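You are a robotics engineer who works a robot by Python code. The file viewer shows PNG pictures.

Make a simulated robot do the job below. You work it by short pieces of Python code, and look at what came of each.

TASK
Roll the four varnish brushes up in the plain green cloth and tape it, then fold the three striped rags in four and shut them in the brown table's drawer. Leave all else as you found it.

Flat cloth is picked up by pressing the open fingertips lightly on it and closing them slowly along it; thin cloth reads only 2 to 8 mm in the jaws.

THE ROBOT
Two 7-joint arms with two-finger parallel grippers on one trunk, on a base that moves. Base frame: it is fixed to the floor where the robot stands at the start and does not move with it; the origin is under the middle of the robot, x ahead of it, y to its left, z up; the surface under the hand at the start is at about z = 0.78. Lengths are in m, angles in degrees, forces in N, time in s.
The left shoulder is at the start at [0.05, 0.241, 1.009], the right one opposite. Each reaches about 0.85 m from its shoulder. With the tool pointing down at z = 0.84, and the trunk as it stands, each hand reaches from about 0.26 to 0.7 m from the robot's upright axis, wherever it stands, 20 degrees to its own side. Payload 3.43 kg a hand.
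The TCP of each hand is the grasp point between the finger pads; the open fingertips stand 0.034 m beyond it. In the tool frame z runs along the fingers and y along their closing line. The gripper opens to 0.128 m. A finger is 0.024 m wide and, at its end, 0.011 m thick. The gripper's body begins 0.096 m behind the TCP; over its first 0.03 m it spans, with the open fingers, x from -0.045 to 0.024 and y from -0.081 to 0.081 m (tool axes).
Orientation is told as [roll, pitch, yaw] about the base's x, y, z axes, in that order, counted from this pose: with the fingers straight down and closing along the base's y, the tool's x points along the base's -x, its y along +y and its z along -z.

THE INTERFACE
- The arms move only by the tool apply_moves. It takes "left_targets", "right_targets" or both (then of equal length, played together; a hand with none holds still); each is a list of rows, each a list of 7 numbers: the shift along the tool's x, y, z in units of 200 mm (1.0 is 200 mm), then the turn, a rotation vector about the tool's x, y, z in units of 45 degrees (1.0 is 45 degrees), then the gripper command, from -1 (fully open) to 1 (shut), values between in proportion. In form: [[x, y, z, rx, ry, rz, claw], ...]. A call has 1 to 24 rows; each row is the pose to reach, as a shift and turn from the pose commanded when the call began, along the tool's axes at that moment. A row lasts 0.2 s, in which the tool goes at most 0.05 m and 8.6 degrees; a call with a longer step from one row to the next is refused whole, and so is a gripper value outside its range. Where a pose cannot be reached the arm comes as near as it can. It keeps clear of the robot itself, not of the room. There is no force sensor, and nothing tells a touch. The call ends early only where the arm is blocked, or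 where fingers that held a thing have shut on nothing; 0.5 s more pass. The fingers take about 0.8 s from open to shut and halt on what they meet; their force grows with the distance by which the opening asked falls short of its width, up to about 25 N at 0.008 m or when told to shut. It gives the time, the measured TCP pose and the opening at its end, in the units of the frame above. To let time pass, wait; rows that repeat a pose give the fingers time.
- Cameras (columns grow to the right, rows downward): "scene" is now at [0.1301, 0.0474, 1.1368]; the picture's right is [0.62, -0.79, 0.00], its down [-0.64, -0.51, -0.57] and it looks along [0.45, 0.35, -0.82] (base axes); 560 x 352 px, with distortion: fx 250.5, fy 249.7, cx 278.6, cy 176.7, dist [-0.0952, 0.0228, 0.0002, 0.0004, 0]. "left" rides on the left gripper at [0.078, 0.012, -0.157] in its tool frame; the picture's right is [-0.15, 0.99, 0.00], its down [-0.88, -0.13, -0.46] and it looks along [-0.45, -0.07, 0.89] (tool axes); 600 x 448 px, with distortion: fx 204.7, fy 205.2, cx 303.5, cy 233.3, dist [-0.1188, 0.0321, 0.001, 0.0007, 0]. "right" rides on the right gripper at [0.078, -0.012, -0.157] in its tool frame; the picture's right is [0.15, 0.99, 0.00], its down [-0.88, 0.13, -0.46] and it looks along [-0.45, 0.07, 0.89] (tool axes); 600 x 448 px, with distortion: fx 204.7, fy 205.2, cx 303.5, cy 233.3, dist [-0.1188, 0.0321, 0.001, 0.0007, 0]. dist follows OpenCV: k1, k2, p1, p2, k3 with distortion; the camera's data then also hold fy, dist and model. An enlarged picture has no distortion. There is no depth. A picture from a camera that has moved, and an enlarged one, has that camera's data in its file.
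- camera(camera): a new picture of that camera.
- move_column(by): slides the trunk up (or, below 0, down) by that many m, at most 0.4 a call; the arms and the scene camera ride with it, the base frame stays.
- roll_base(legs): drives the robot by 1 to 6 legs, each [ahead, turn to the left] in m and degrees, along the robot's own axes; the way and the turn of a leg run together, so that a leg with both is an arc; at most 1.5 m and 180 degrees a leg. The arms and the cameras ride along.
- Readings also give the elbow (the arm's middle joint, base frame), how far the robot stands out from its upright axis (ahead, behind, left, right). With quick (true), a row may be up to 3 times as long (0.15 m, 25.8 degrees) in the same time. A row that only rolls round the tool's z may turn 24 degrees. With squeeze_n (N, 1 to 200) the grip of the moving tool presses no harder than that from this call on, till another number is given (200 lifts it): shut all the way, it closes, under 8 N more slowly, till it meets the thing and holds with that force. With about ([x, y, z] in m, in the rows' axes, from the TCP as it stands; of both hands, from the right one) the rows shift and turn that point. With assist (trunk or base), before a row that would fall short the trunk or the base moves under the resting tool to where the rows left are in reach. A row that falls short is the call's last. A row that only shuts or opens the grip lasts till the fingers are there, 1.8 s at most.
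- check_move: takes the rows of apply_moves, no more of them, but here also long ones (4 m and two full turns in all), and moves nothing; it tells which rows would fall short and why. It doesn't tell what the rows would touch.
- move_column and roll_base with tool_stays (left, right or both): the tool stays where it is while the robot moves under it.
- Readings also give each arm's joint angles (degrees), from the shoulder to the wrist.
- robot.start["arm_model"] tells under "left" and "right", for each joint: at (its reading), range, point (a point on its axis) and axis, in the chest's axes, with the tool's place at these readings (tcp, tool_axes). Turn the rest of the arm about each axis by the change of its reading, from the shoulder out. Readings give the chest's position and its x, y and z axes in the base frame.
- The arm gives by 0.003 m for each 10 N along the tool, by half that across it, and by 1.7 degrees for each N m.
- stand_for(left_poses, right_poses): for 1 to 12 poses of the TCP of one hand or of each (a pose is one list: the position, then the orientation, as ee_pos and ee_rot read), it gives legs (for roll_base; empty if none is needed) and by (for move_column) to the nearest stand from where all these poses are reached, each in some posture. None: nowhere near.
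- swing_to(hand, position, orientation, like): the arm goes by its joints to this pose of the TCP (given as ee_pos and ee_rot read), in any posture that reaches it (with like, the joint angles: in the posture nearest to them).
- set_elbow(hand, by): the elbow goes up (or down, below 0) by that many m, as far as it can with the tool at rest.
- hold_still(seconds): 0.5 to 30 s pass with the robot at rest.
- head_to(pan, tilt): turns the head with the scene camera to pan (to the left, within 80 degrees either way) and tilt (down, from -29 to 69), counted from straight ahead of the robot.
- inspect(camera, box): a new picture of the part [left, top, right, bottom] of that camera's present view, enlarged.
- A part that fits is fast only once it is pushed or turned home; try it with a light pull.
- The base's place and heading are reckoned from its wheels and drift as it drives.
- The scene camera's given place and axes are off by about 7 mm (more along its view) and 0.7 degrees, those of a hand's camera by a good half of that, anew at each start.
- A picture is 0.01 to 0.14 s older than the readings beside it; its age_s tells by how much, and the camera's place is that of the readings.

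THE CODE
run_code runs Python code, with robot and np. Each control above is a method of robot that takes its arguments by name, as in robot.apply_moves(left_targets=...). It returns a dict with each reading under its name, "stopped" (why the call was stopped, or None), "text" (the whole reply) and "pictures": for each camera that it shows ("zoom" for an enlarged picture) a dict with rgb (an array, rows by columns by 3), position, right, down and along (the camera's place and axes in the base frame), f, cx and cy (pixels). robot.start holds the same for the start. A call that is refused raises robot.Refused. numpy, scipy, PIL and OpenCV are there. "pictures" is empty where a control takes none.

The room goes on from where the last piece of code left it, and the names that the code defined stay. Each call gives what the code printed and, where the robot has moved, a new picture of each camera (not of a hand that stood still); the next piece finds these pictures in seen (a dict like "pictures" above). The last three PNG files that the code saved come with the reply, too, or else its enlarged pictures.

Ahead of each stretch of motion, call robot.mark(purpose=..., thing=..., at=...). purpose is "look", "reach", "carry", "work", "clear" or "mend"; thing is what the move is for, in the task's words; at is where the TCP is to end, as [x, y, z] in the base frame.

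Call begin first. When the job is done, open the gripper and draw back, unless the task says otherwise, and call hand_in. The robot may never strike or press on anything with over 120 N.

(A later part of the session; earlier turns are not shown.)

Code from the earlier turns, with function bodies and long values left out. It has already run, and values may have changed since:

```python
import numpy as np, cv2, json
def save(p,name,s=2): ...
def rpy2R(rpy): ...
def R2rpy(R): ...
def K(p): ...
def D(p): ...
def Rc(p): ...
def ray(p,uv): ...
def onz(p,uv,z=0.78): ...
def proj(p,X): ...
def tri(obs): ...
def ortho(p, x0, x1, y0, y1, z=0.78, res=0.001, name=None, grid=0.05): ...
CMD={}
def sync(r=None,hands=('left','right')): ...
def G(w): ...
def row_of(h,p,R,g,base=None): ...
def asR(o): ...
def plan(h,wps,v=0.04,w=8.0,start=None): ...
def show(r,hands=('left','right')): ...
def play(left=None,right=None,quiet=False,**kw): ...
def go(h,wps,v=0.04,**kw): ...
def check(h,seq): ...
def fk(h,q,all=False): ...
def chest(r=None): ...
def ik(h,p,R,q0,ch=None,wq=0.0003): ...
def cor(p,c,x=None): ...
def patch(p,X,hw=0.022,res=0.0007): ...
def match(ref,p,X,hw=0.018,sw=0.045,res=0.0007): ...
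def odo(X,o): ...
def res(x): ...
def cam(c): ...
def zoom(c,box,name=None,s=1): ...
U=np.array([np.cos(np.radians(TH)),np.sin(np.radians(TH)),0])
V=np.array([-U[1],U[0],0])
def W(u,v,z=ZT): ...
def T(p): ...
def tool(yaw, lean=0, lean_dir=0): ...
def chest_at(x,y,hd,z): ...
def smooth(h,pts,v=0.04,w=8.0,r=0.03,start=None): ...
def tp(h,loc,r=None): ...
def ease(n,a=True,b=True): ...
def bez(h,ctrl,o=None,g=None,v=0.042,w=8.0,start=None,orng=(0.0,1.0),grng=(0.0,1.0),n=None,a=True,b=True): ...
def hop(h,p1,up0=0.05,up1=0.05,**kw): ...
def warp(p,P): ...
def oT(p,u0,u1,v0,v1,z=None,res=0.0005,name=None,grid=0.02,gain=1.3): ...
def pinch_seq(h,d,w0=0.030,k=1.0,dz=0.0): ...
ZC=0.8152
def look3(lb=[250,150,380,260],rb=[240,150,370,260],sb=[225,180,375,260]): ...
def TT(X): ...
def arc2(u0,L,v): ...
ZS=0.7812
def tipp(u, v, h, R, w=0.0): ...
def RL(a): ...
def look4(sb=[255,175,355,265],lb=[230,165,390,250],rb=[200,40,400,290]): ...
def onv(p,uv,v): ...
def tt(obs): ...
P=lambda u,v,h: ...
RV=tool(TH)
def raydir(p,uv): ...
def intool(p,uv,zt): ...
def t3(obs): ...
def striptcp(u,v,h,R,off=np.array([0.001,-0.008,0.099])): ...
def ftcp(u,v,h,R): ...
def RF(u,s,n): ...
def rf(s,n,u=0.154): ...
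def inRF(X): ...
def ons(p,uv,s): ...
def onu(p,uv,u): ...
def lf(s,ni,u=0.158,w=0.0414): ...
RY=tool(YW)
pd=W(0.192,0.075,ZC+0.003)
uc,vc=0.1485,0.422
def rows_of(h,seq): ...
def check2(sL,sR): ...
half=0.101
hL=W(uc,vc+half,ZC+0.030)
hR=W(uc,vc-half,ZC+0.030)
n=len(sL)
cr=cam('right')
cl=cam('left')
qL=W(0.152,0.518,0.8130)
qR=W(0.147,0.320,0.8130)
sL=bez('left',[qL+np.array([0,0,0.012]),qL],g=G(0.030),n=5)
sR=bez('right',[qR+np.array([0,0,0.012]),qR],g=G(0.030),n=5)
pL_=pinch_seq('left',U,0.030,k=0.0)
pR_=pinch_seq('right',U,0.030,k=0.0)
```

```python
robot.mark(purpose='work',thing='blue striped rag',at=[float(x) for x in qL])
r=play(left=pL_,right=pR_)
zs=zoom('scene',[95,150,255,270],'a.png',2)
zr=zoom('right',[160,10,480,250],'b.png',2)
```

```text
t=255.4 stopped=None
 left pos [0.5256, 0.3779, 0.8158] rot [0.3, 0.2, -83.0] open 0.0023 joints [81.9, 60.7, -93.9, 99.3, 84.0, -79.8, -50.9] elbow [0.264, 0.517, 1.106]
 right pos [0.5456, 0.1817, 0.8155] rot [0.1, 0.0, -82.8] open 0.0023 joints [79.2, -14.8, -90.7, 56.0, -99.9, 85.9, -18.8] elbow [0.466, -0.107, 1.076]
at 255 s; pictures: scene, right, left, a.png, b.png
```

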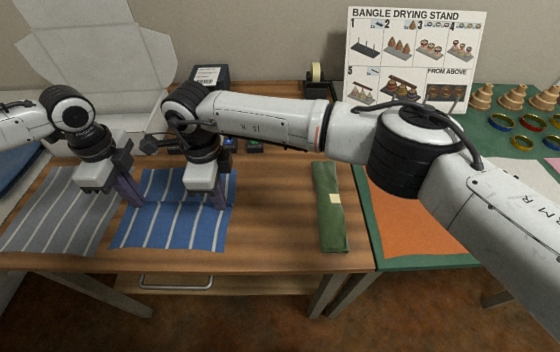

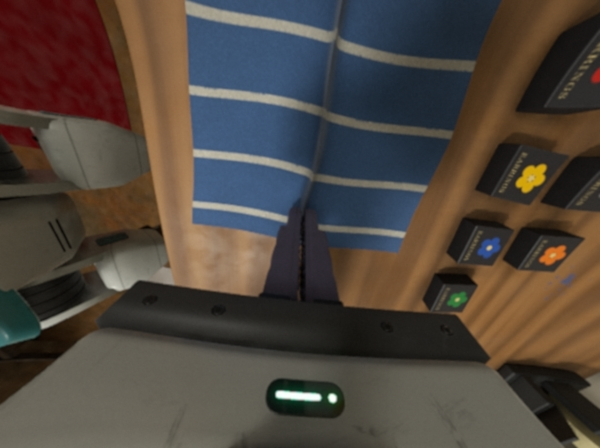

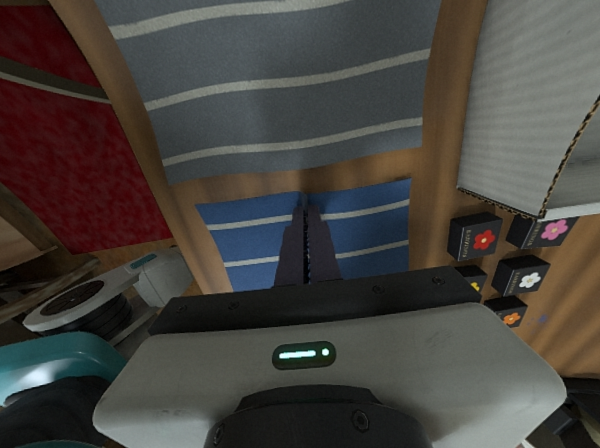

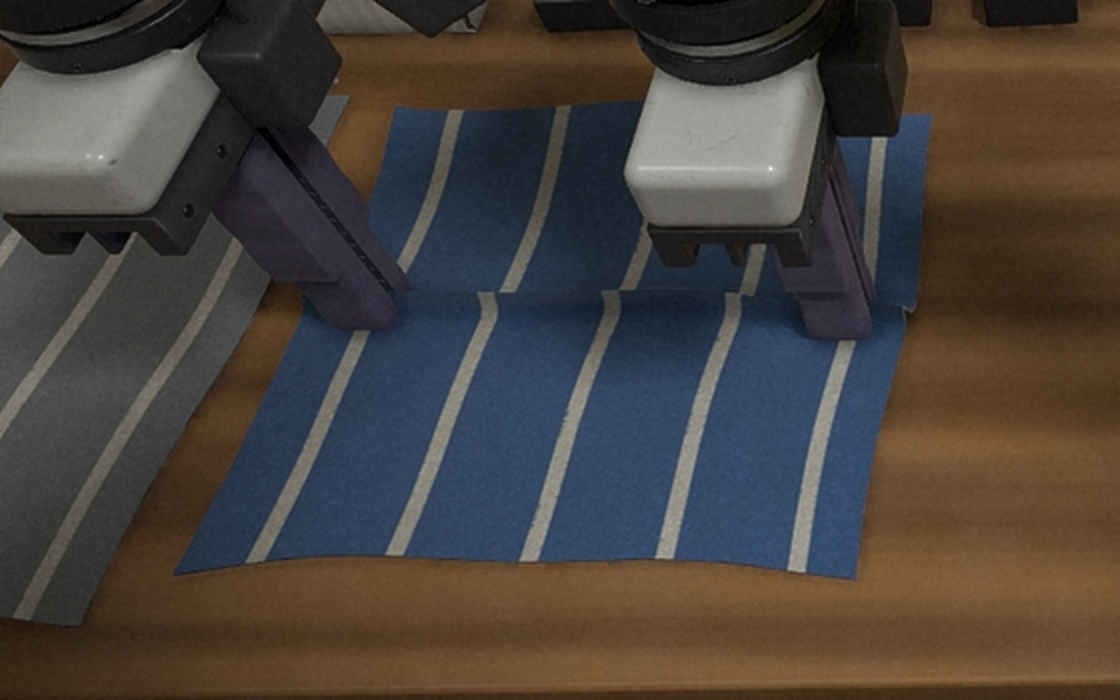

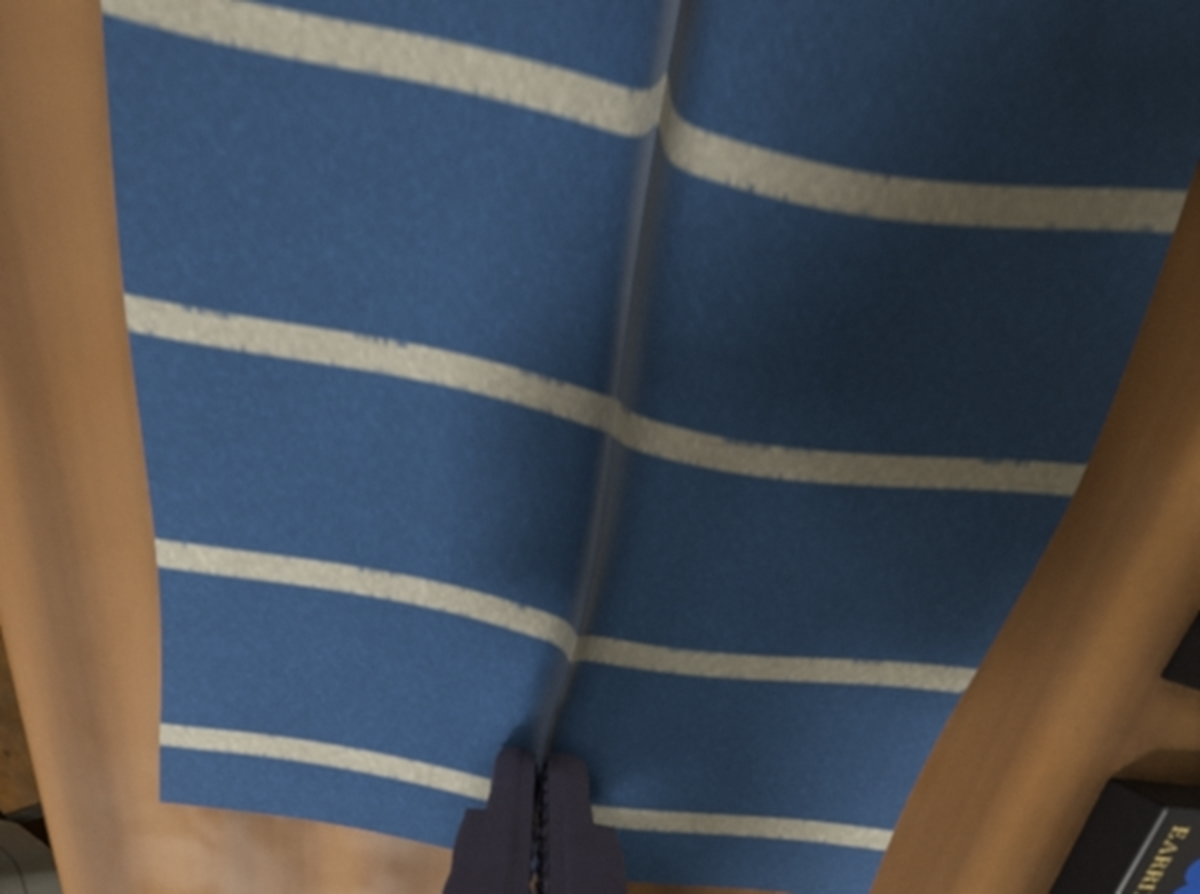

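```python
def both(dctrl,n=None,g=None,a=True,b=True,base=None,v=0.042):
    "same displacement for both hands; dctrl in (du,dv,dz) from base poses"
    out={}
    for h in ('left','right'):
        p0=CMD[h][0] if base is None else base[h]
        ctrl=[p0+d[0]*U+d[1]*V+np.array([0,0,d[2]]) for d in dctrl]
        out[h]=bez(h,ctrl,g=g,n=n,a=a,b=b,v=v)
    return out['left'],out['right']
sL,sR=both([(0,0,0.06),(0.005,-0.02,0.125),(0.03,-0.11,0.130)],n=12,g=1.0)
r=play(left=sL,right=sR)
zs=zoom('scene',[130,110,310,270],'a.png',2)
```

```text
t=258.3 stopped=None
 left pos [0.5684, 0.2723, 0.9435] rot [0.1, 0.2, -82.9] open 0.0023 joints [94.3, 43.8, -87.2, 95.1, 93.4, -95.6, -38.5] elbow [0.341, 0.466, 1.15]
 right pos [0.5895, 0.0765, 0.9434] rot [0.0, 0.1, -82.8] open 0.0023 joints [90.8, 4.7, -81.9, 74.0, -91.5, 98.0, -20.8] elbow [0.5, -0.208, 1.138]
at 260 s; pictures: scene, right, left, a.png
```

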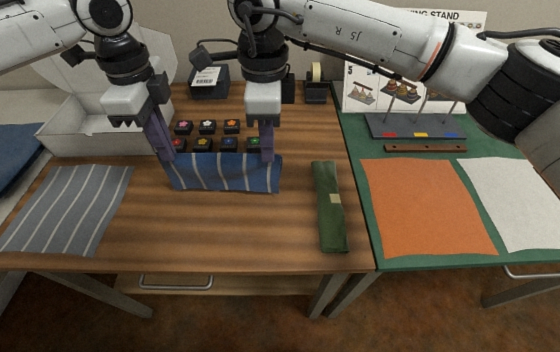

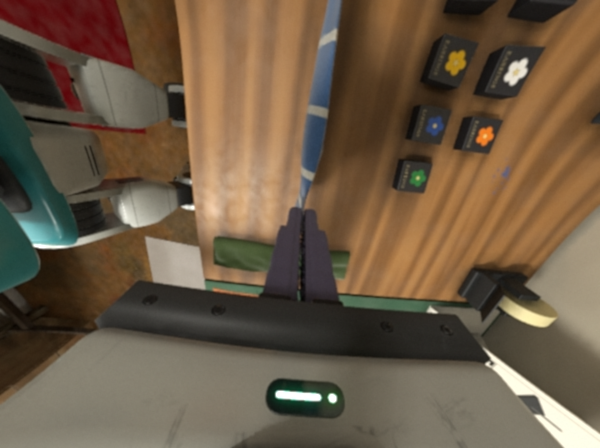

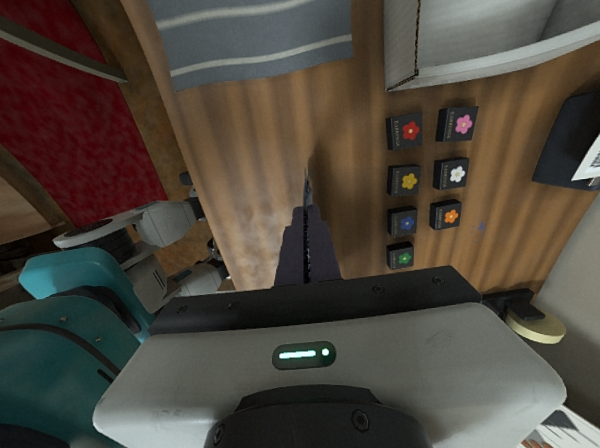

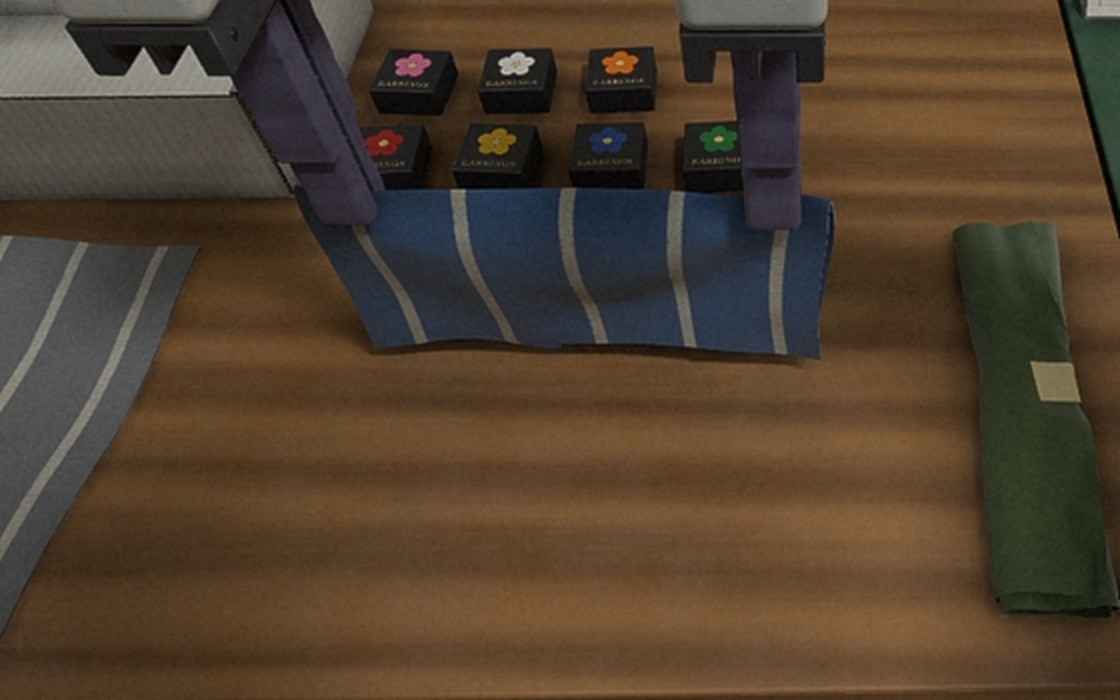

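```python
z0=CMD['left'][0][2]
dz=ZC+0.004-z0
sL,sR=both([(-0.035,0,dz*0.22),(-0.095,0,dz*0.62),(-0.131,0,dz)],n=11,g=1.0)
for s_ in (sL,sR): s_+= [(s_[-1][0],s_[-1][1],G(0.024))]*2
robot.mark(purpose='work',thing='blue striped rag',at=[float(x) for x in sL[-1][0]])
r=play(left=sL,right=sR)
zs=zoom('scene',[130,150,310,280],'a.png',2)
zr=zoom('right',[230,10,480,260],'b.png',2)
```

```text
t=262.7 stopped=None
 left pos [0.4389, 0.2566, 0.8194] rot [0.1, 0.2, -82.9] open 0.0242 joints [80.5, 57.1, -95.4, 124.9, 77.9, -82.2, -21.2] elbow [0.281, 0.508, 1.101]
 right pos [0.4593, 0.0598, 0.8194] rot [0.1, 0.0, -82.8] open 0.0244 joints [76.7, 10.3, -91.1, 103.3, -103.7, 89.7, 3.2] elbow [0.494, -0.239, 1.062]
at 263 s; pictures: scene, right, left, a.png, b.png
```

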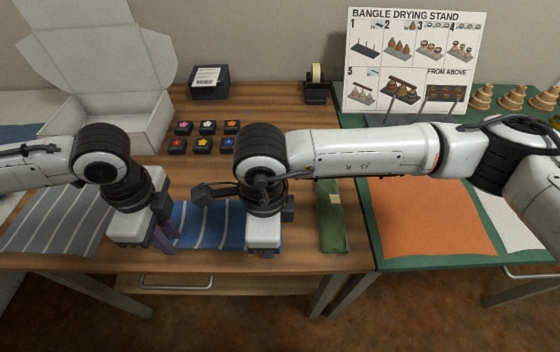

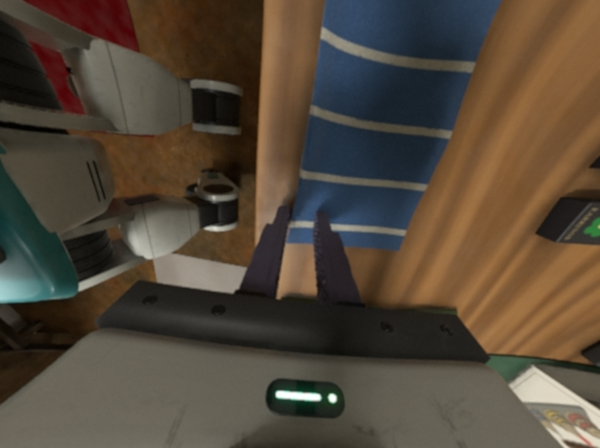

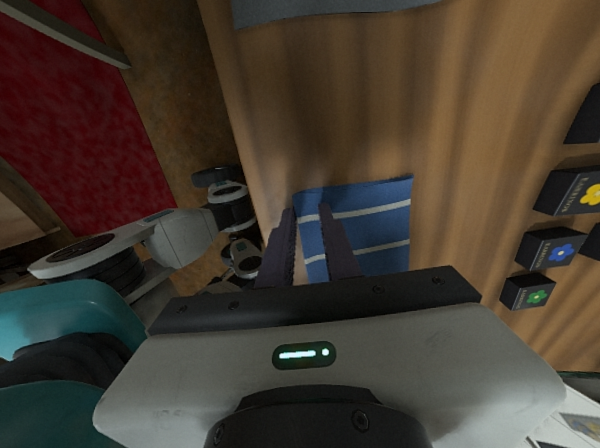

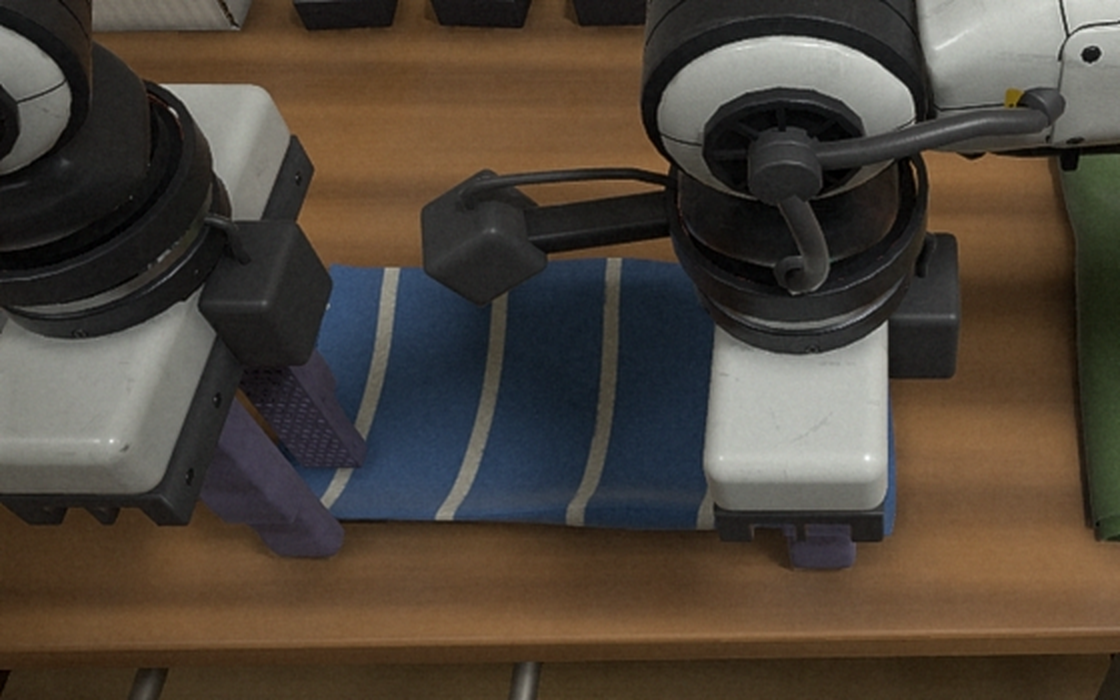

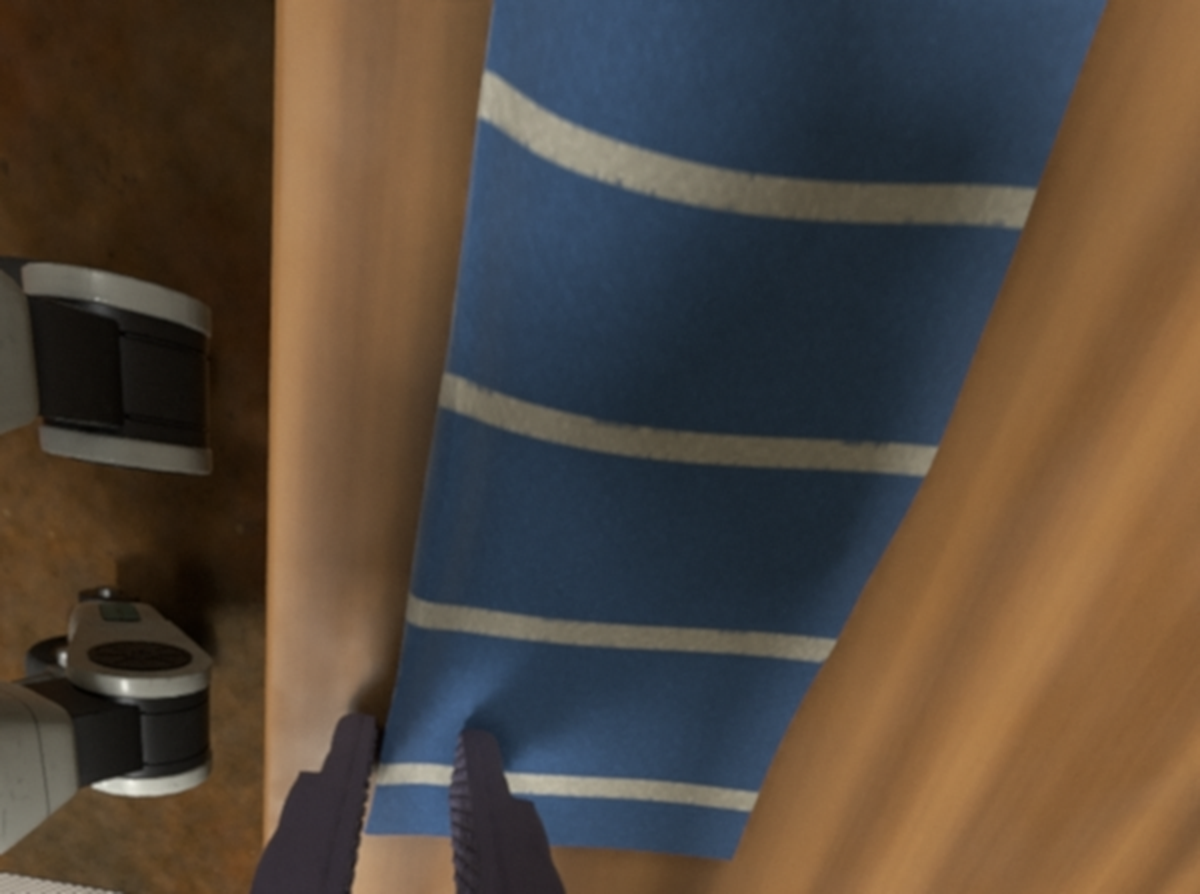

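```python
cr=cam('right'); cl=cam('left')
oT(cr,0.0,0.22,0.14,0.46,z=ZS+0.002,name='a.png'); oT(cl,0.0,0.32,0.30,0.62,z=ZS+0.002,name='b.png')
```

```text
at 263 s; pictures: a.png, b.png
```

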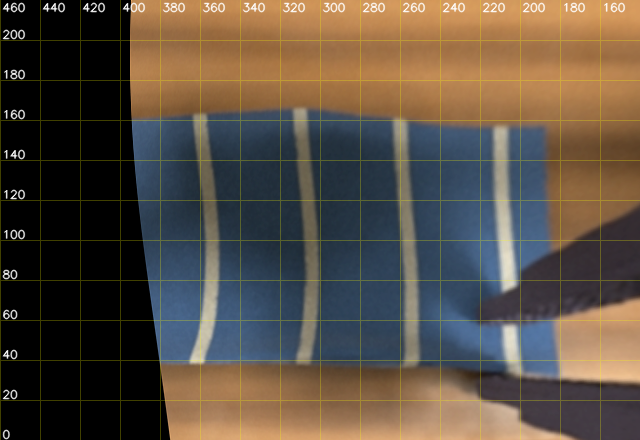

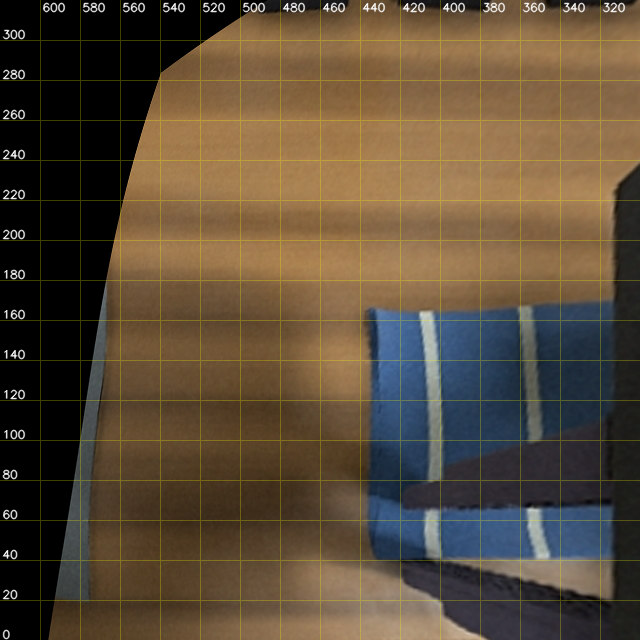

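```python
qR=W(0.102,0.3085,0.8137)
sR=bez('right',[CMD['right'][0]+np.array([0,0,0.07]),qR+np.array([0,0,0.07]),qR+np.array([0,0,0.03]),qR],o=RV,g=G(0.036),orng=(0.12,0.8),grng=(0,0.2),n=16)
gL=W(0.145,0.590,0.8142)
sL=bez('left',[CMD['left'][0]+np.array([0,0,0.07]),gL+np.array([0,0,0.08]),gL+np.array([0,0,0.03]),gL],o=RY,g=G(0.118),grng=(0.0,0.7),n=len(sR))
print(len(sR),[int(1e3*(T(a[0])[1]-T(b[0])[1])) for a,b in zip(sL,sR)])
eR=[(qR+np.array([0,0,z_])+dv*V,RV,1) for dv,z_ in [(0,0.06),(0,0.13),(-0.06,0.08),(-0.16,0.01)]]
check2(sL+[sL[-1]]*4,sR+eR)
```

```text
22 [198, 200, 203, 207, 212, 217, 222, 226, 231, 235, 240, 244, 249, 254, 259, 264, 270, 275, 278, 280, 281, 281]
every row is in reach
at 263 s; pictures: scene
```

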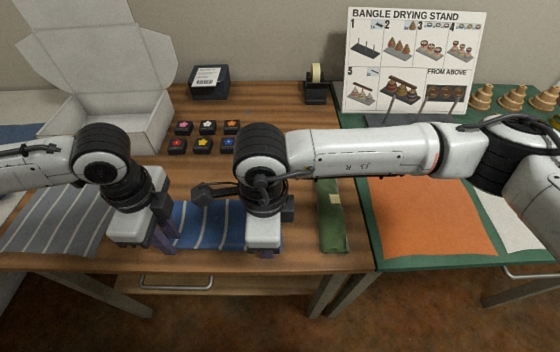

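```python
robot.mark(purpose='reach',thing='blue striped rag',at=[float(x) for x in qR])
r=play(left=sL,right=sR)
robot.mark(purpose='work',thing='blue striped rag',at=[float(x) for x in qR])
r=play(right=pinch_seq('right',V,0.036,k=0.0))
zs=zoom('scene',[130,150,310,280],'a.png',2)
zr=zoom('right',[150,80,450,300],'b.png',2)
```

```text
t=267.5 stopped=None
 left pos [0.5094, 0.4491, 0.816] rot [0.2, 0.2, -82.8] open 0.1180 joints [81.1, 68.3, -93.0, 95.3, 85.4, -79.0, -62.4] elbow [0.226, 0.532, 1.11]
 right pos [0.5026, 0.1644, 0.816] rot [-0.1, 0.0, 7.3] open 0.0343 joints [80.5, -9.6, -93.7, 71.6, -98.3, 85.2, -98.2] elbow [0.478, -0.133, 1.08]
t=271.3 stopped=None
 right pos [0.5026, 0.1645, 0.816] rot [0.2, 0.1, 7.3] open 0.0023 joints [80.4, -9.3, -93.6, 71.9, -98.3, 85.0, -98.3] elbow [0.478, -0.134, 1.08]
at 271 s; pictures: scene, right, left, a.png, b.png
```

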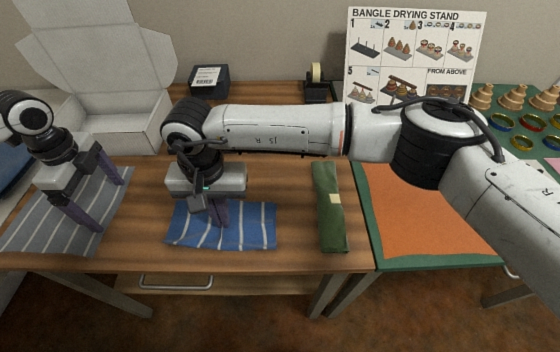

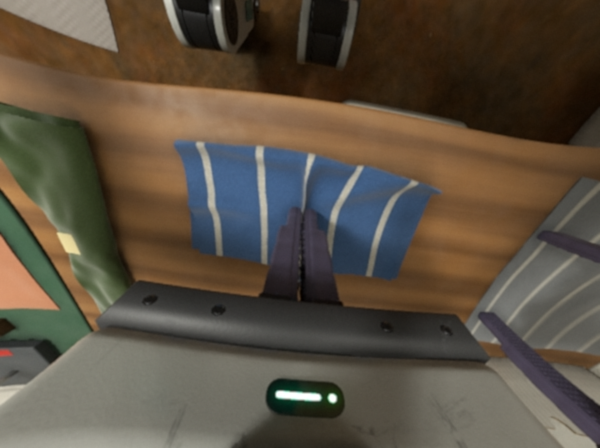

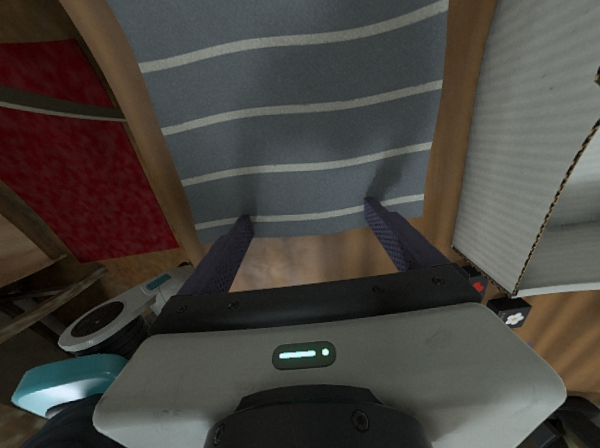

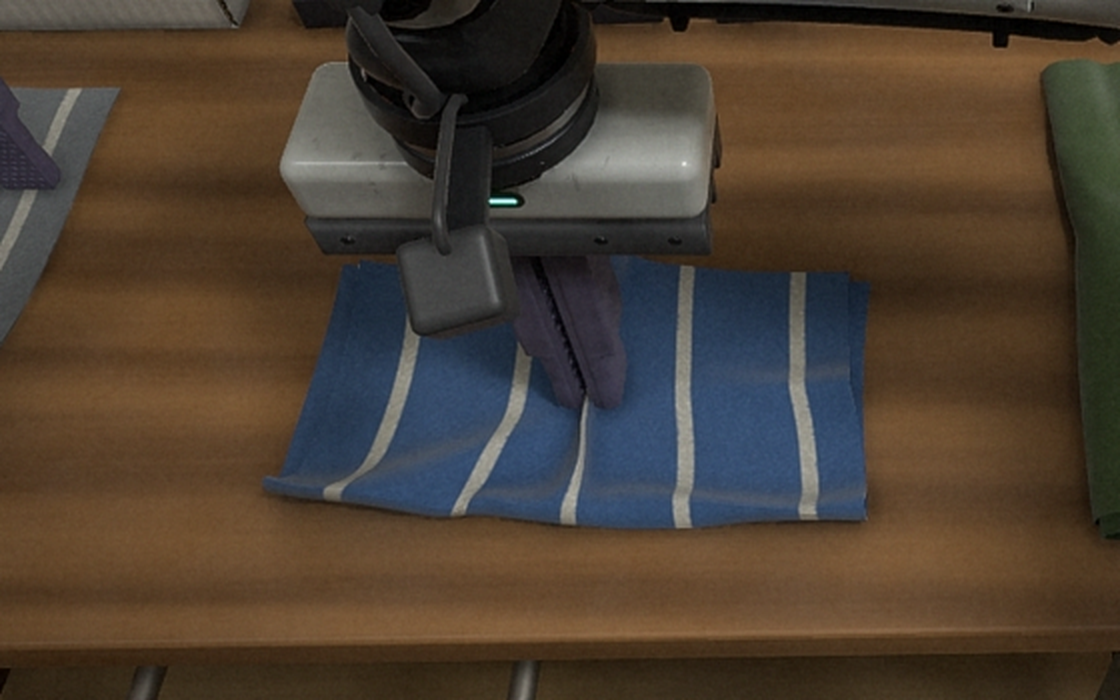

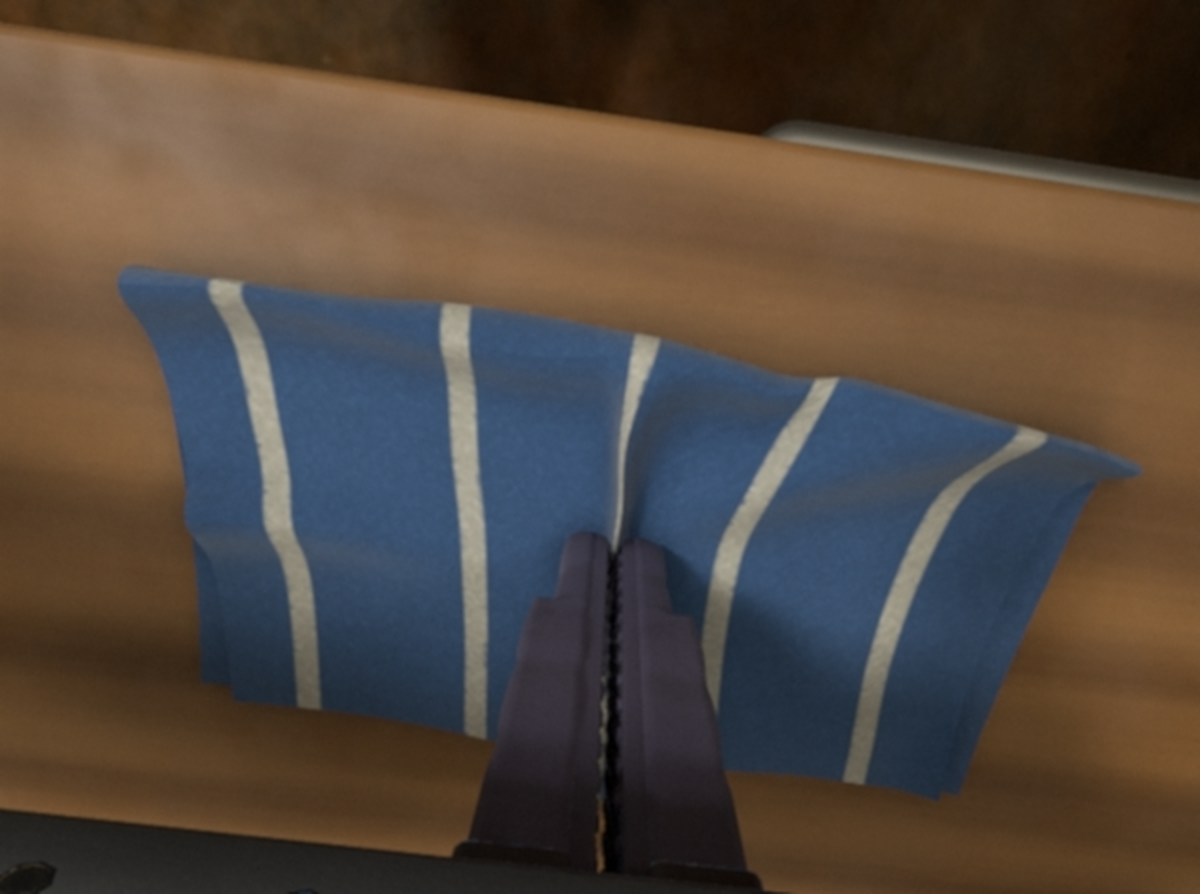

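```python
oT(zr,0.0,0.20,0.15,0.46,z=ZS+0.002,name='a.png',res=0.0003)
oT(zs,0.0,0.20,0.15,0.46,z=ZS+0.002,name='b.png',res=0.0003)
z6=zoom('right',[270,140,340,290],'c.png',2)
```

```text
at 271 s; pictures: a.png, b.png, c.png
```

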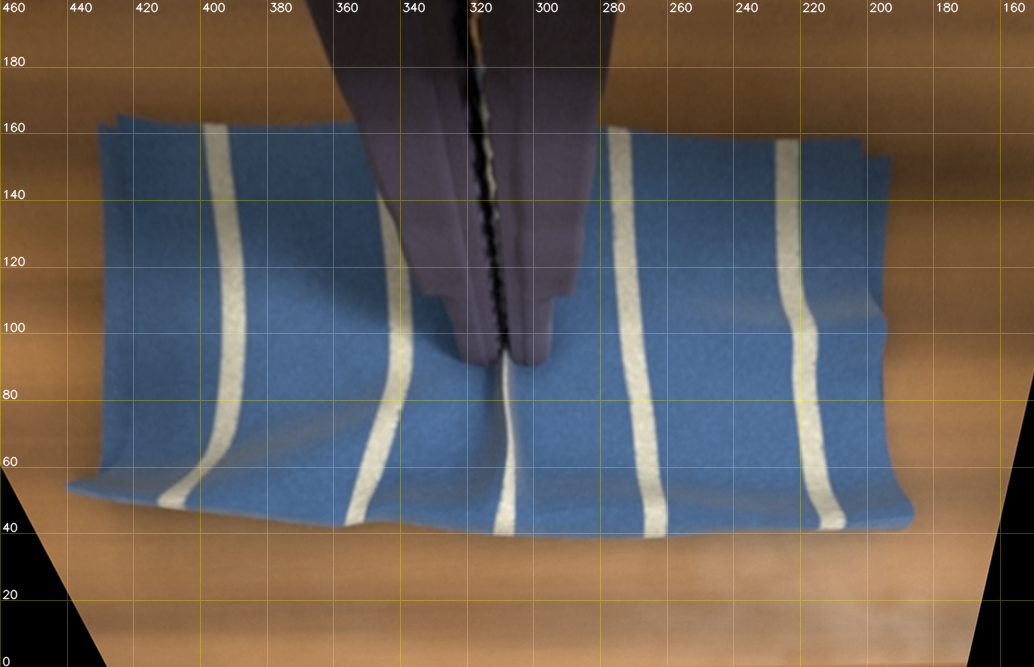

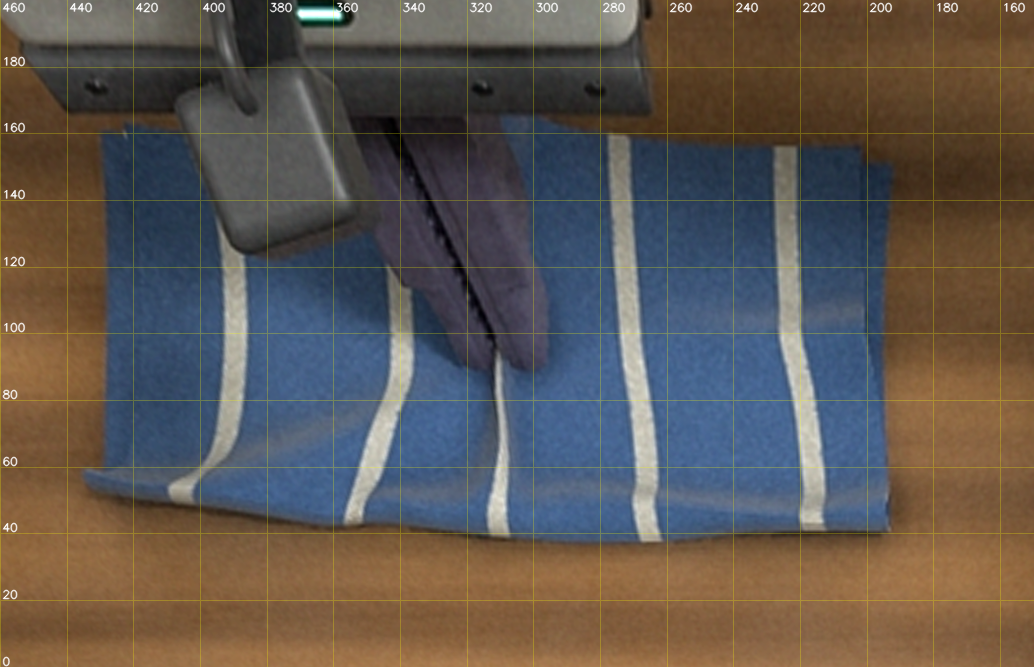

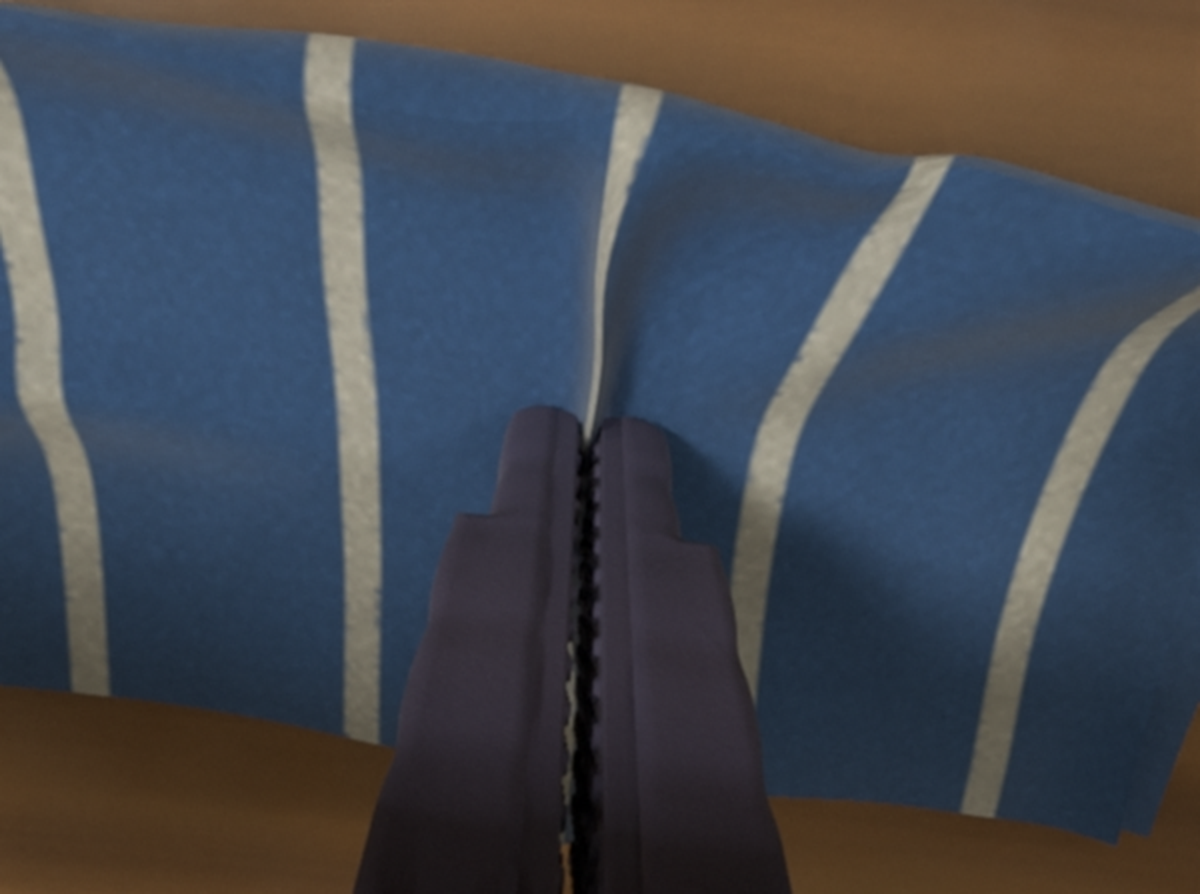

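```python
seq=bez('right',[qR+np.array([0,0,0.037])],g=1.0,n=4)
r=play(right=seq)
zs=zoom('scene',[150,170,290,270],'a.png',2)
zr=zoom('right',[150,80,450,300],'b.png',2)
zl=zoom('left',[220,230,380,300],'c.png',2)
```

```text
t=272.6 stopped=None
 right pos [0.503, 0.1641, 0.8509] rot [0.2, 0.1, 7.3] open 0.0023 joints [83.7, -8.9, -91.0, 73.4, -95.8, 88.0, -97.7] elbow [0.482, -0.136, 1.098]
at 273 s; pictures: scene, right, a.png, b.png, c.png
```

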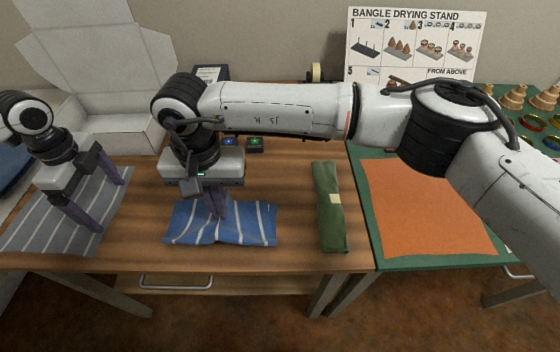

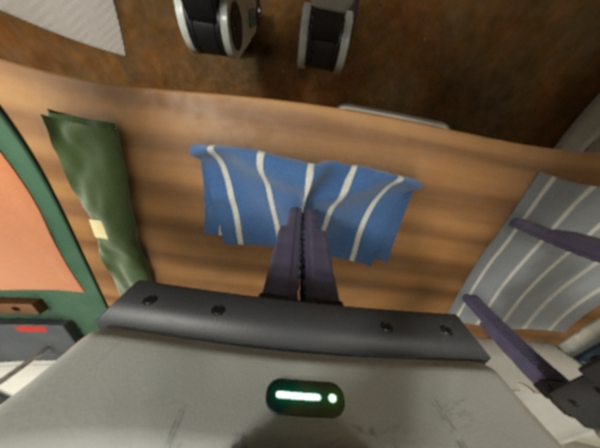

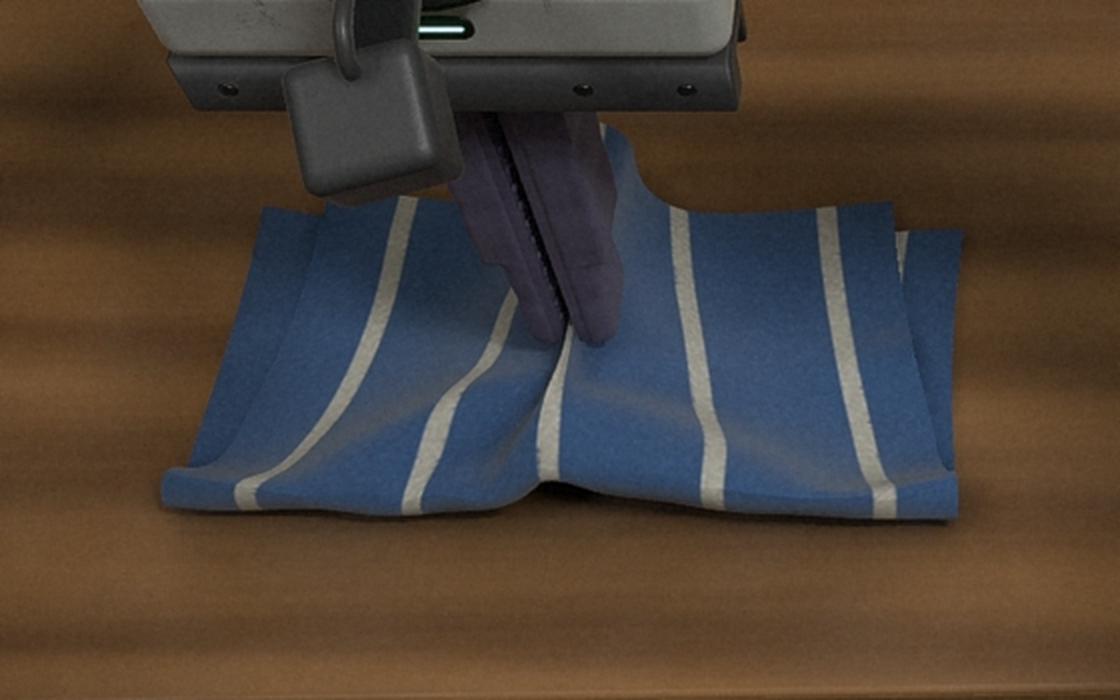

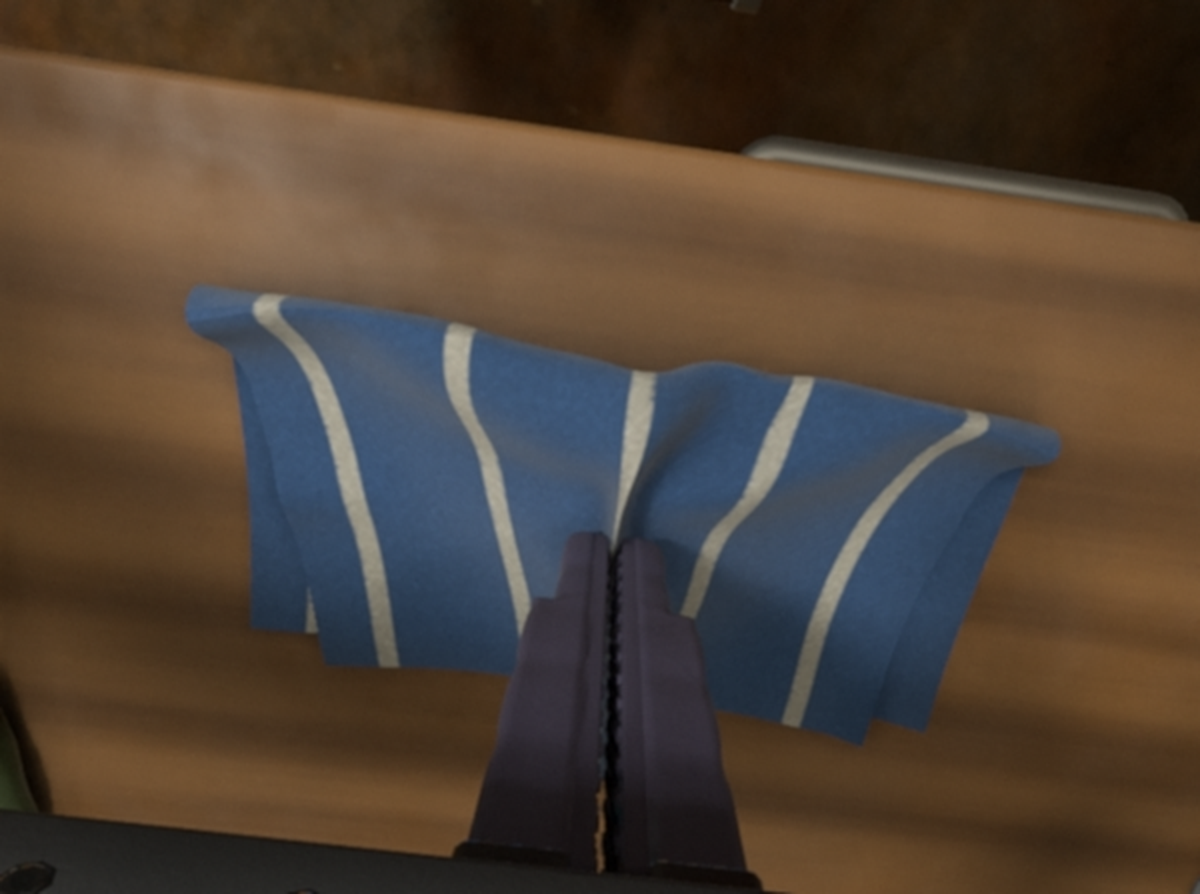

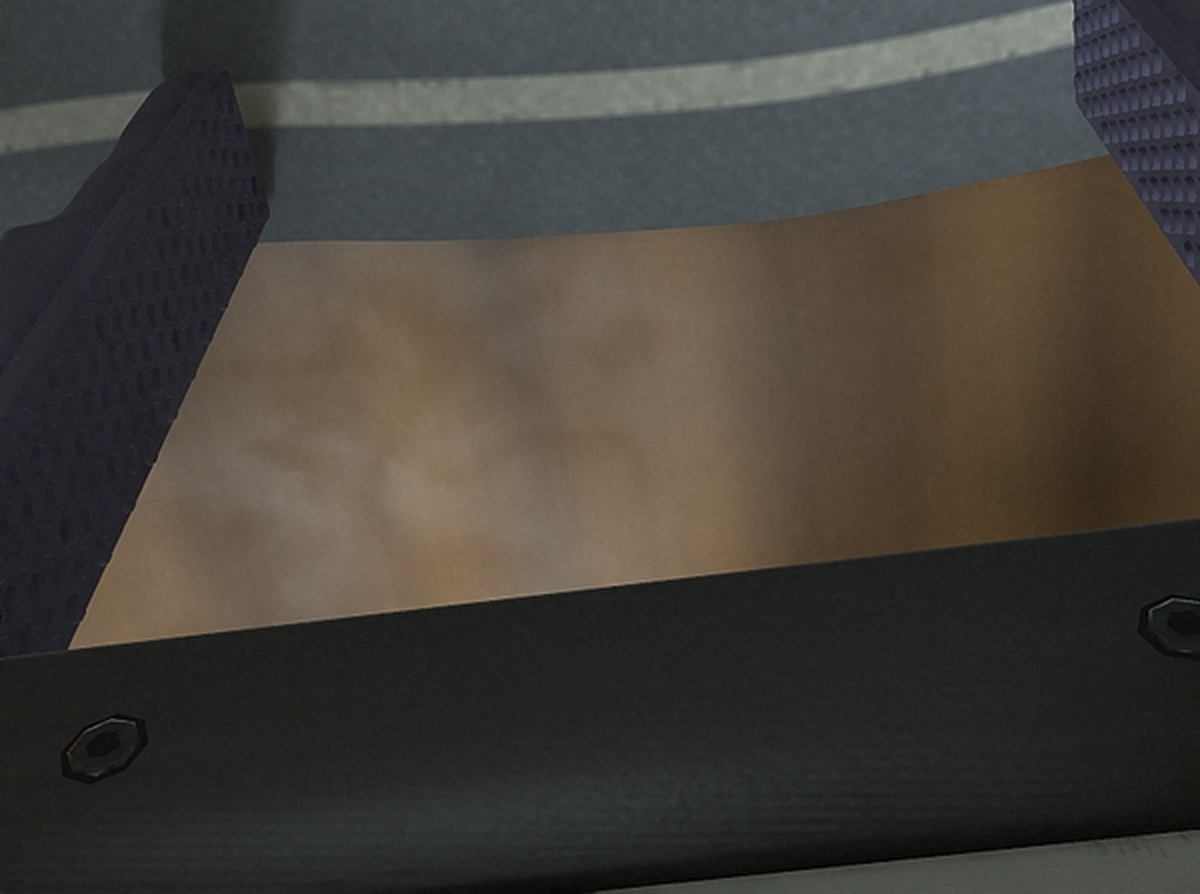

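```python
robot.mark(purpose='mend',thing='blue striped rag',at=[float(x) for x in qR])
q2=qR+np.array([0,0,0.0008])
seq=bez('right',[q2],g=1.0,n=5)+[(q2,RV,G(w)) for w in (0.014,0.022,0.03,0.038,0.046,0.052,0.052)]
r=play(right=seq)
zs=zoom('scene',[150,170,290,270],'a.png',2)
zr=zoom('right',[150,80,450,300],'b.png',2)
oT(zr,0.0,0.20,0.15,0.46,z=ZS+0.002,name='c.png',res=0.0003)
```

```text
t=275.6 stopped=None
 right pos [0.5023, 0.1647, 0.8162] rot [0.1, 0.0, 7.4] open 0.0517 joints [80.6, -9.4, -93.9, 71.9, -98.1, 84.8, -98.2] elbow [0.479, -0.134, 1.081]
at 276 s; pictures: scene, right, a.png, b.png, c.png
```

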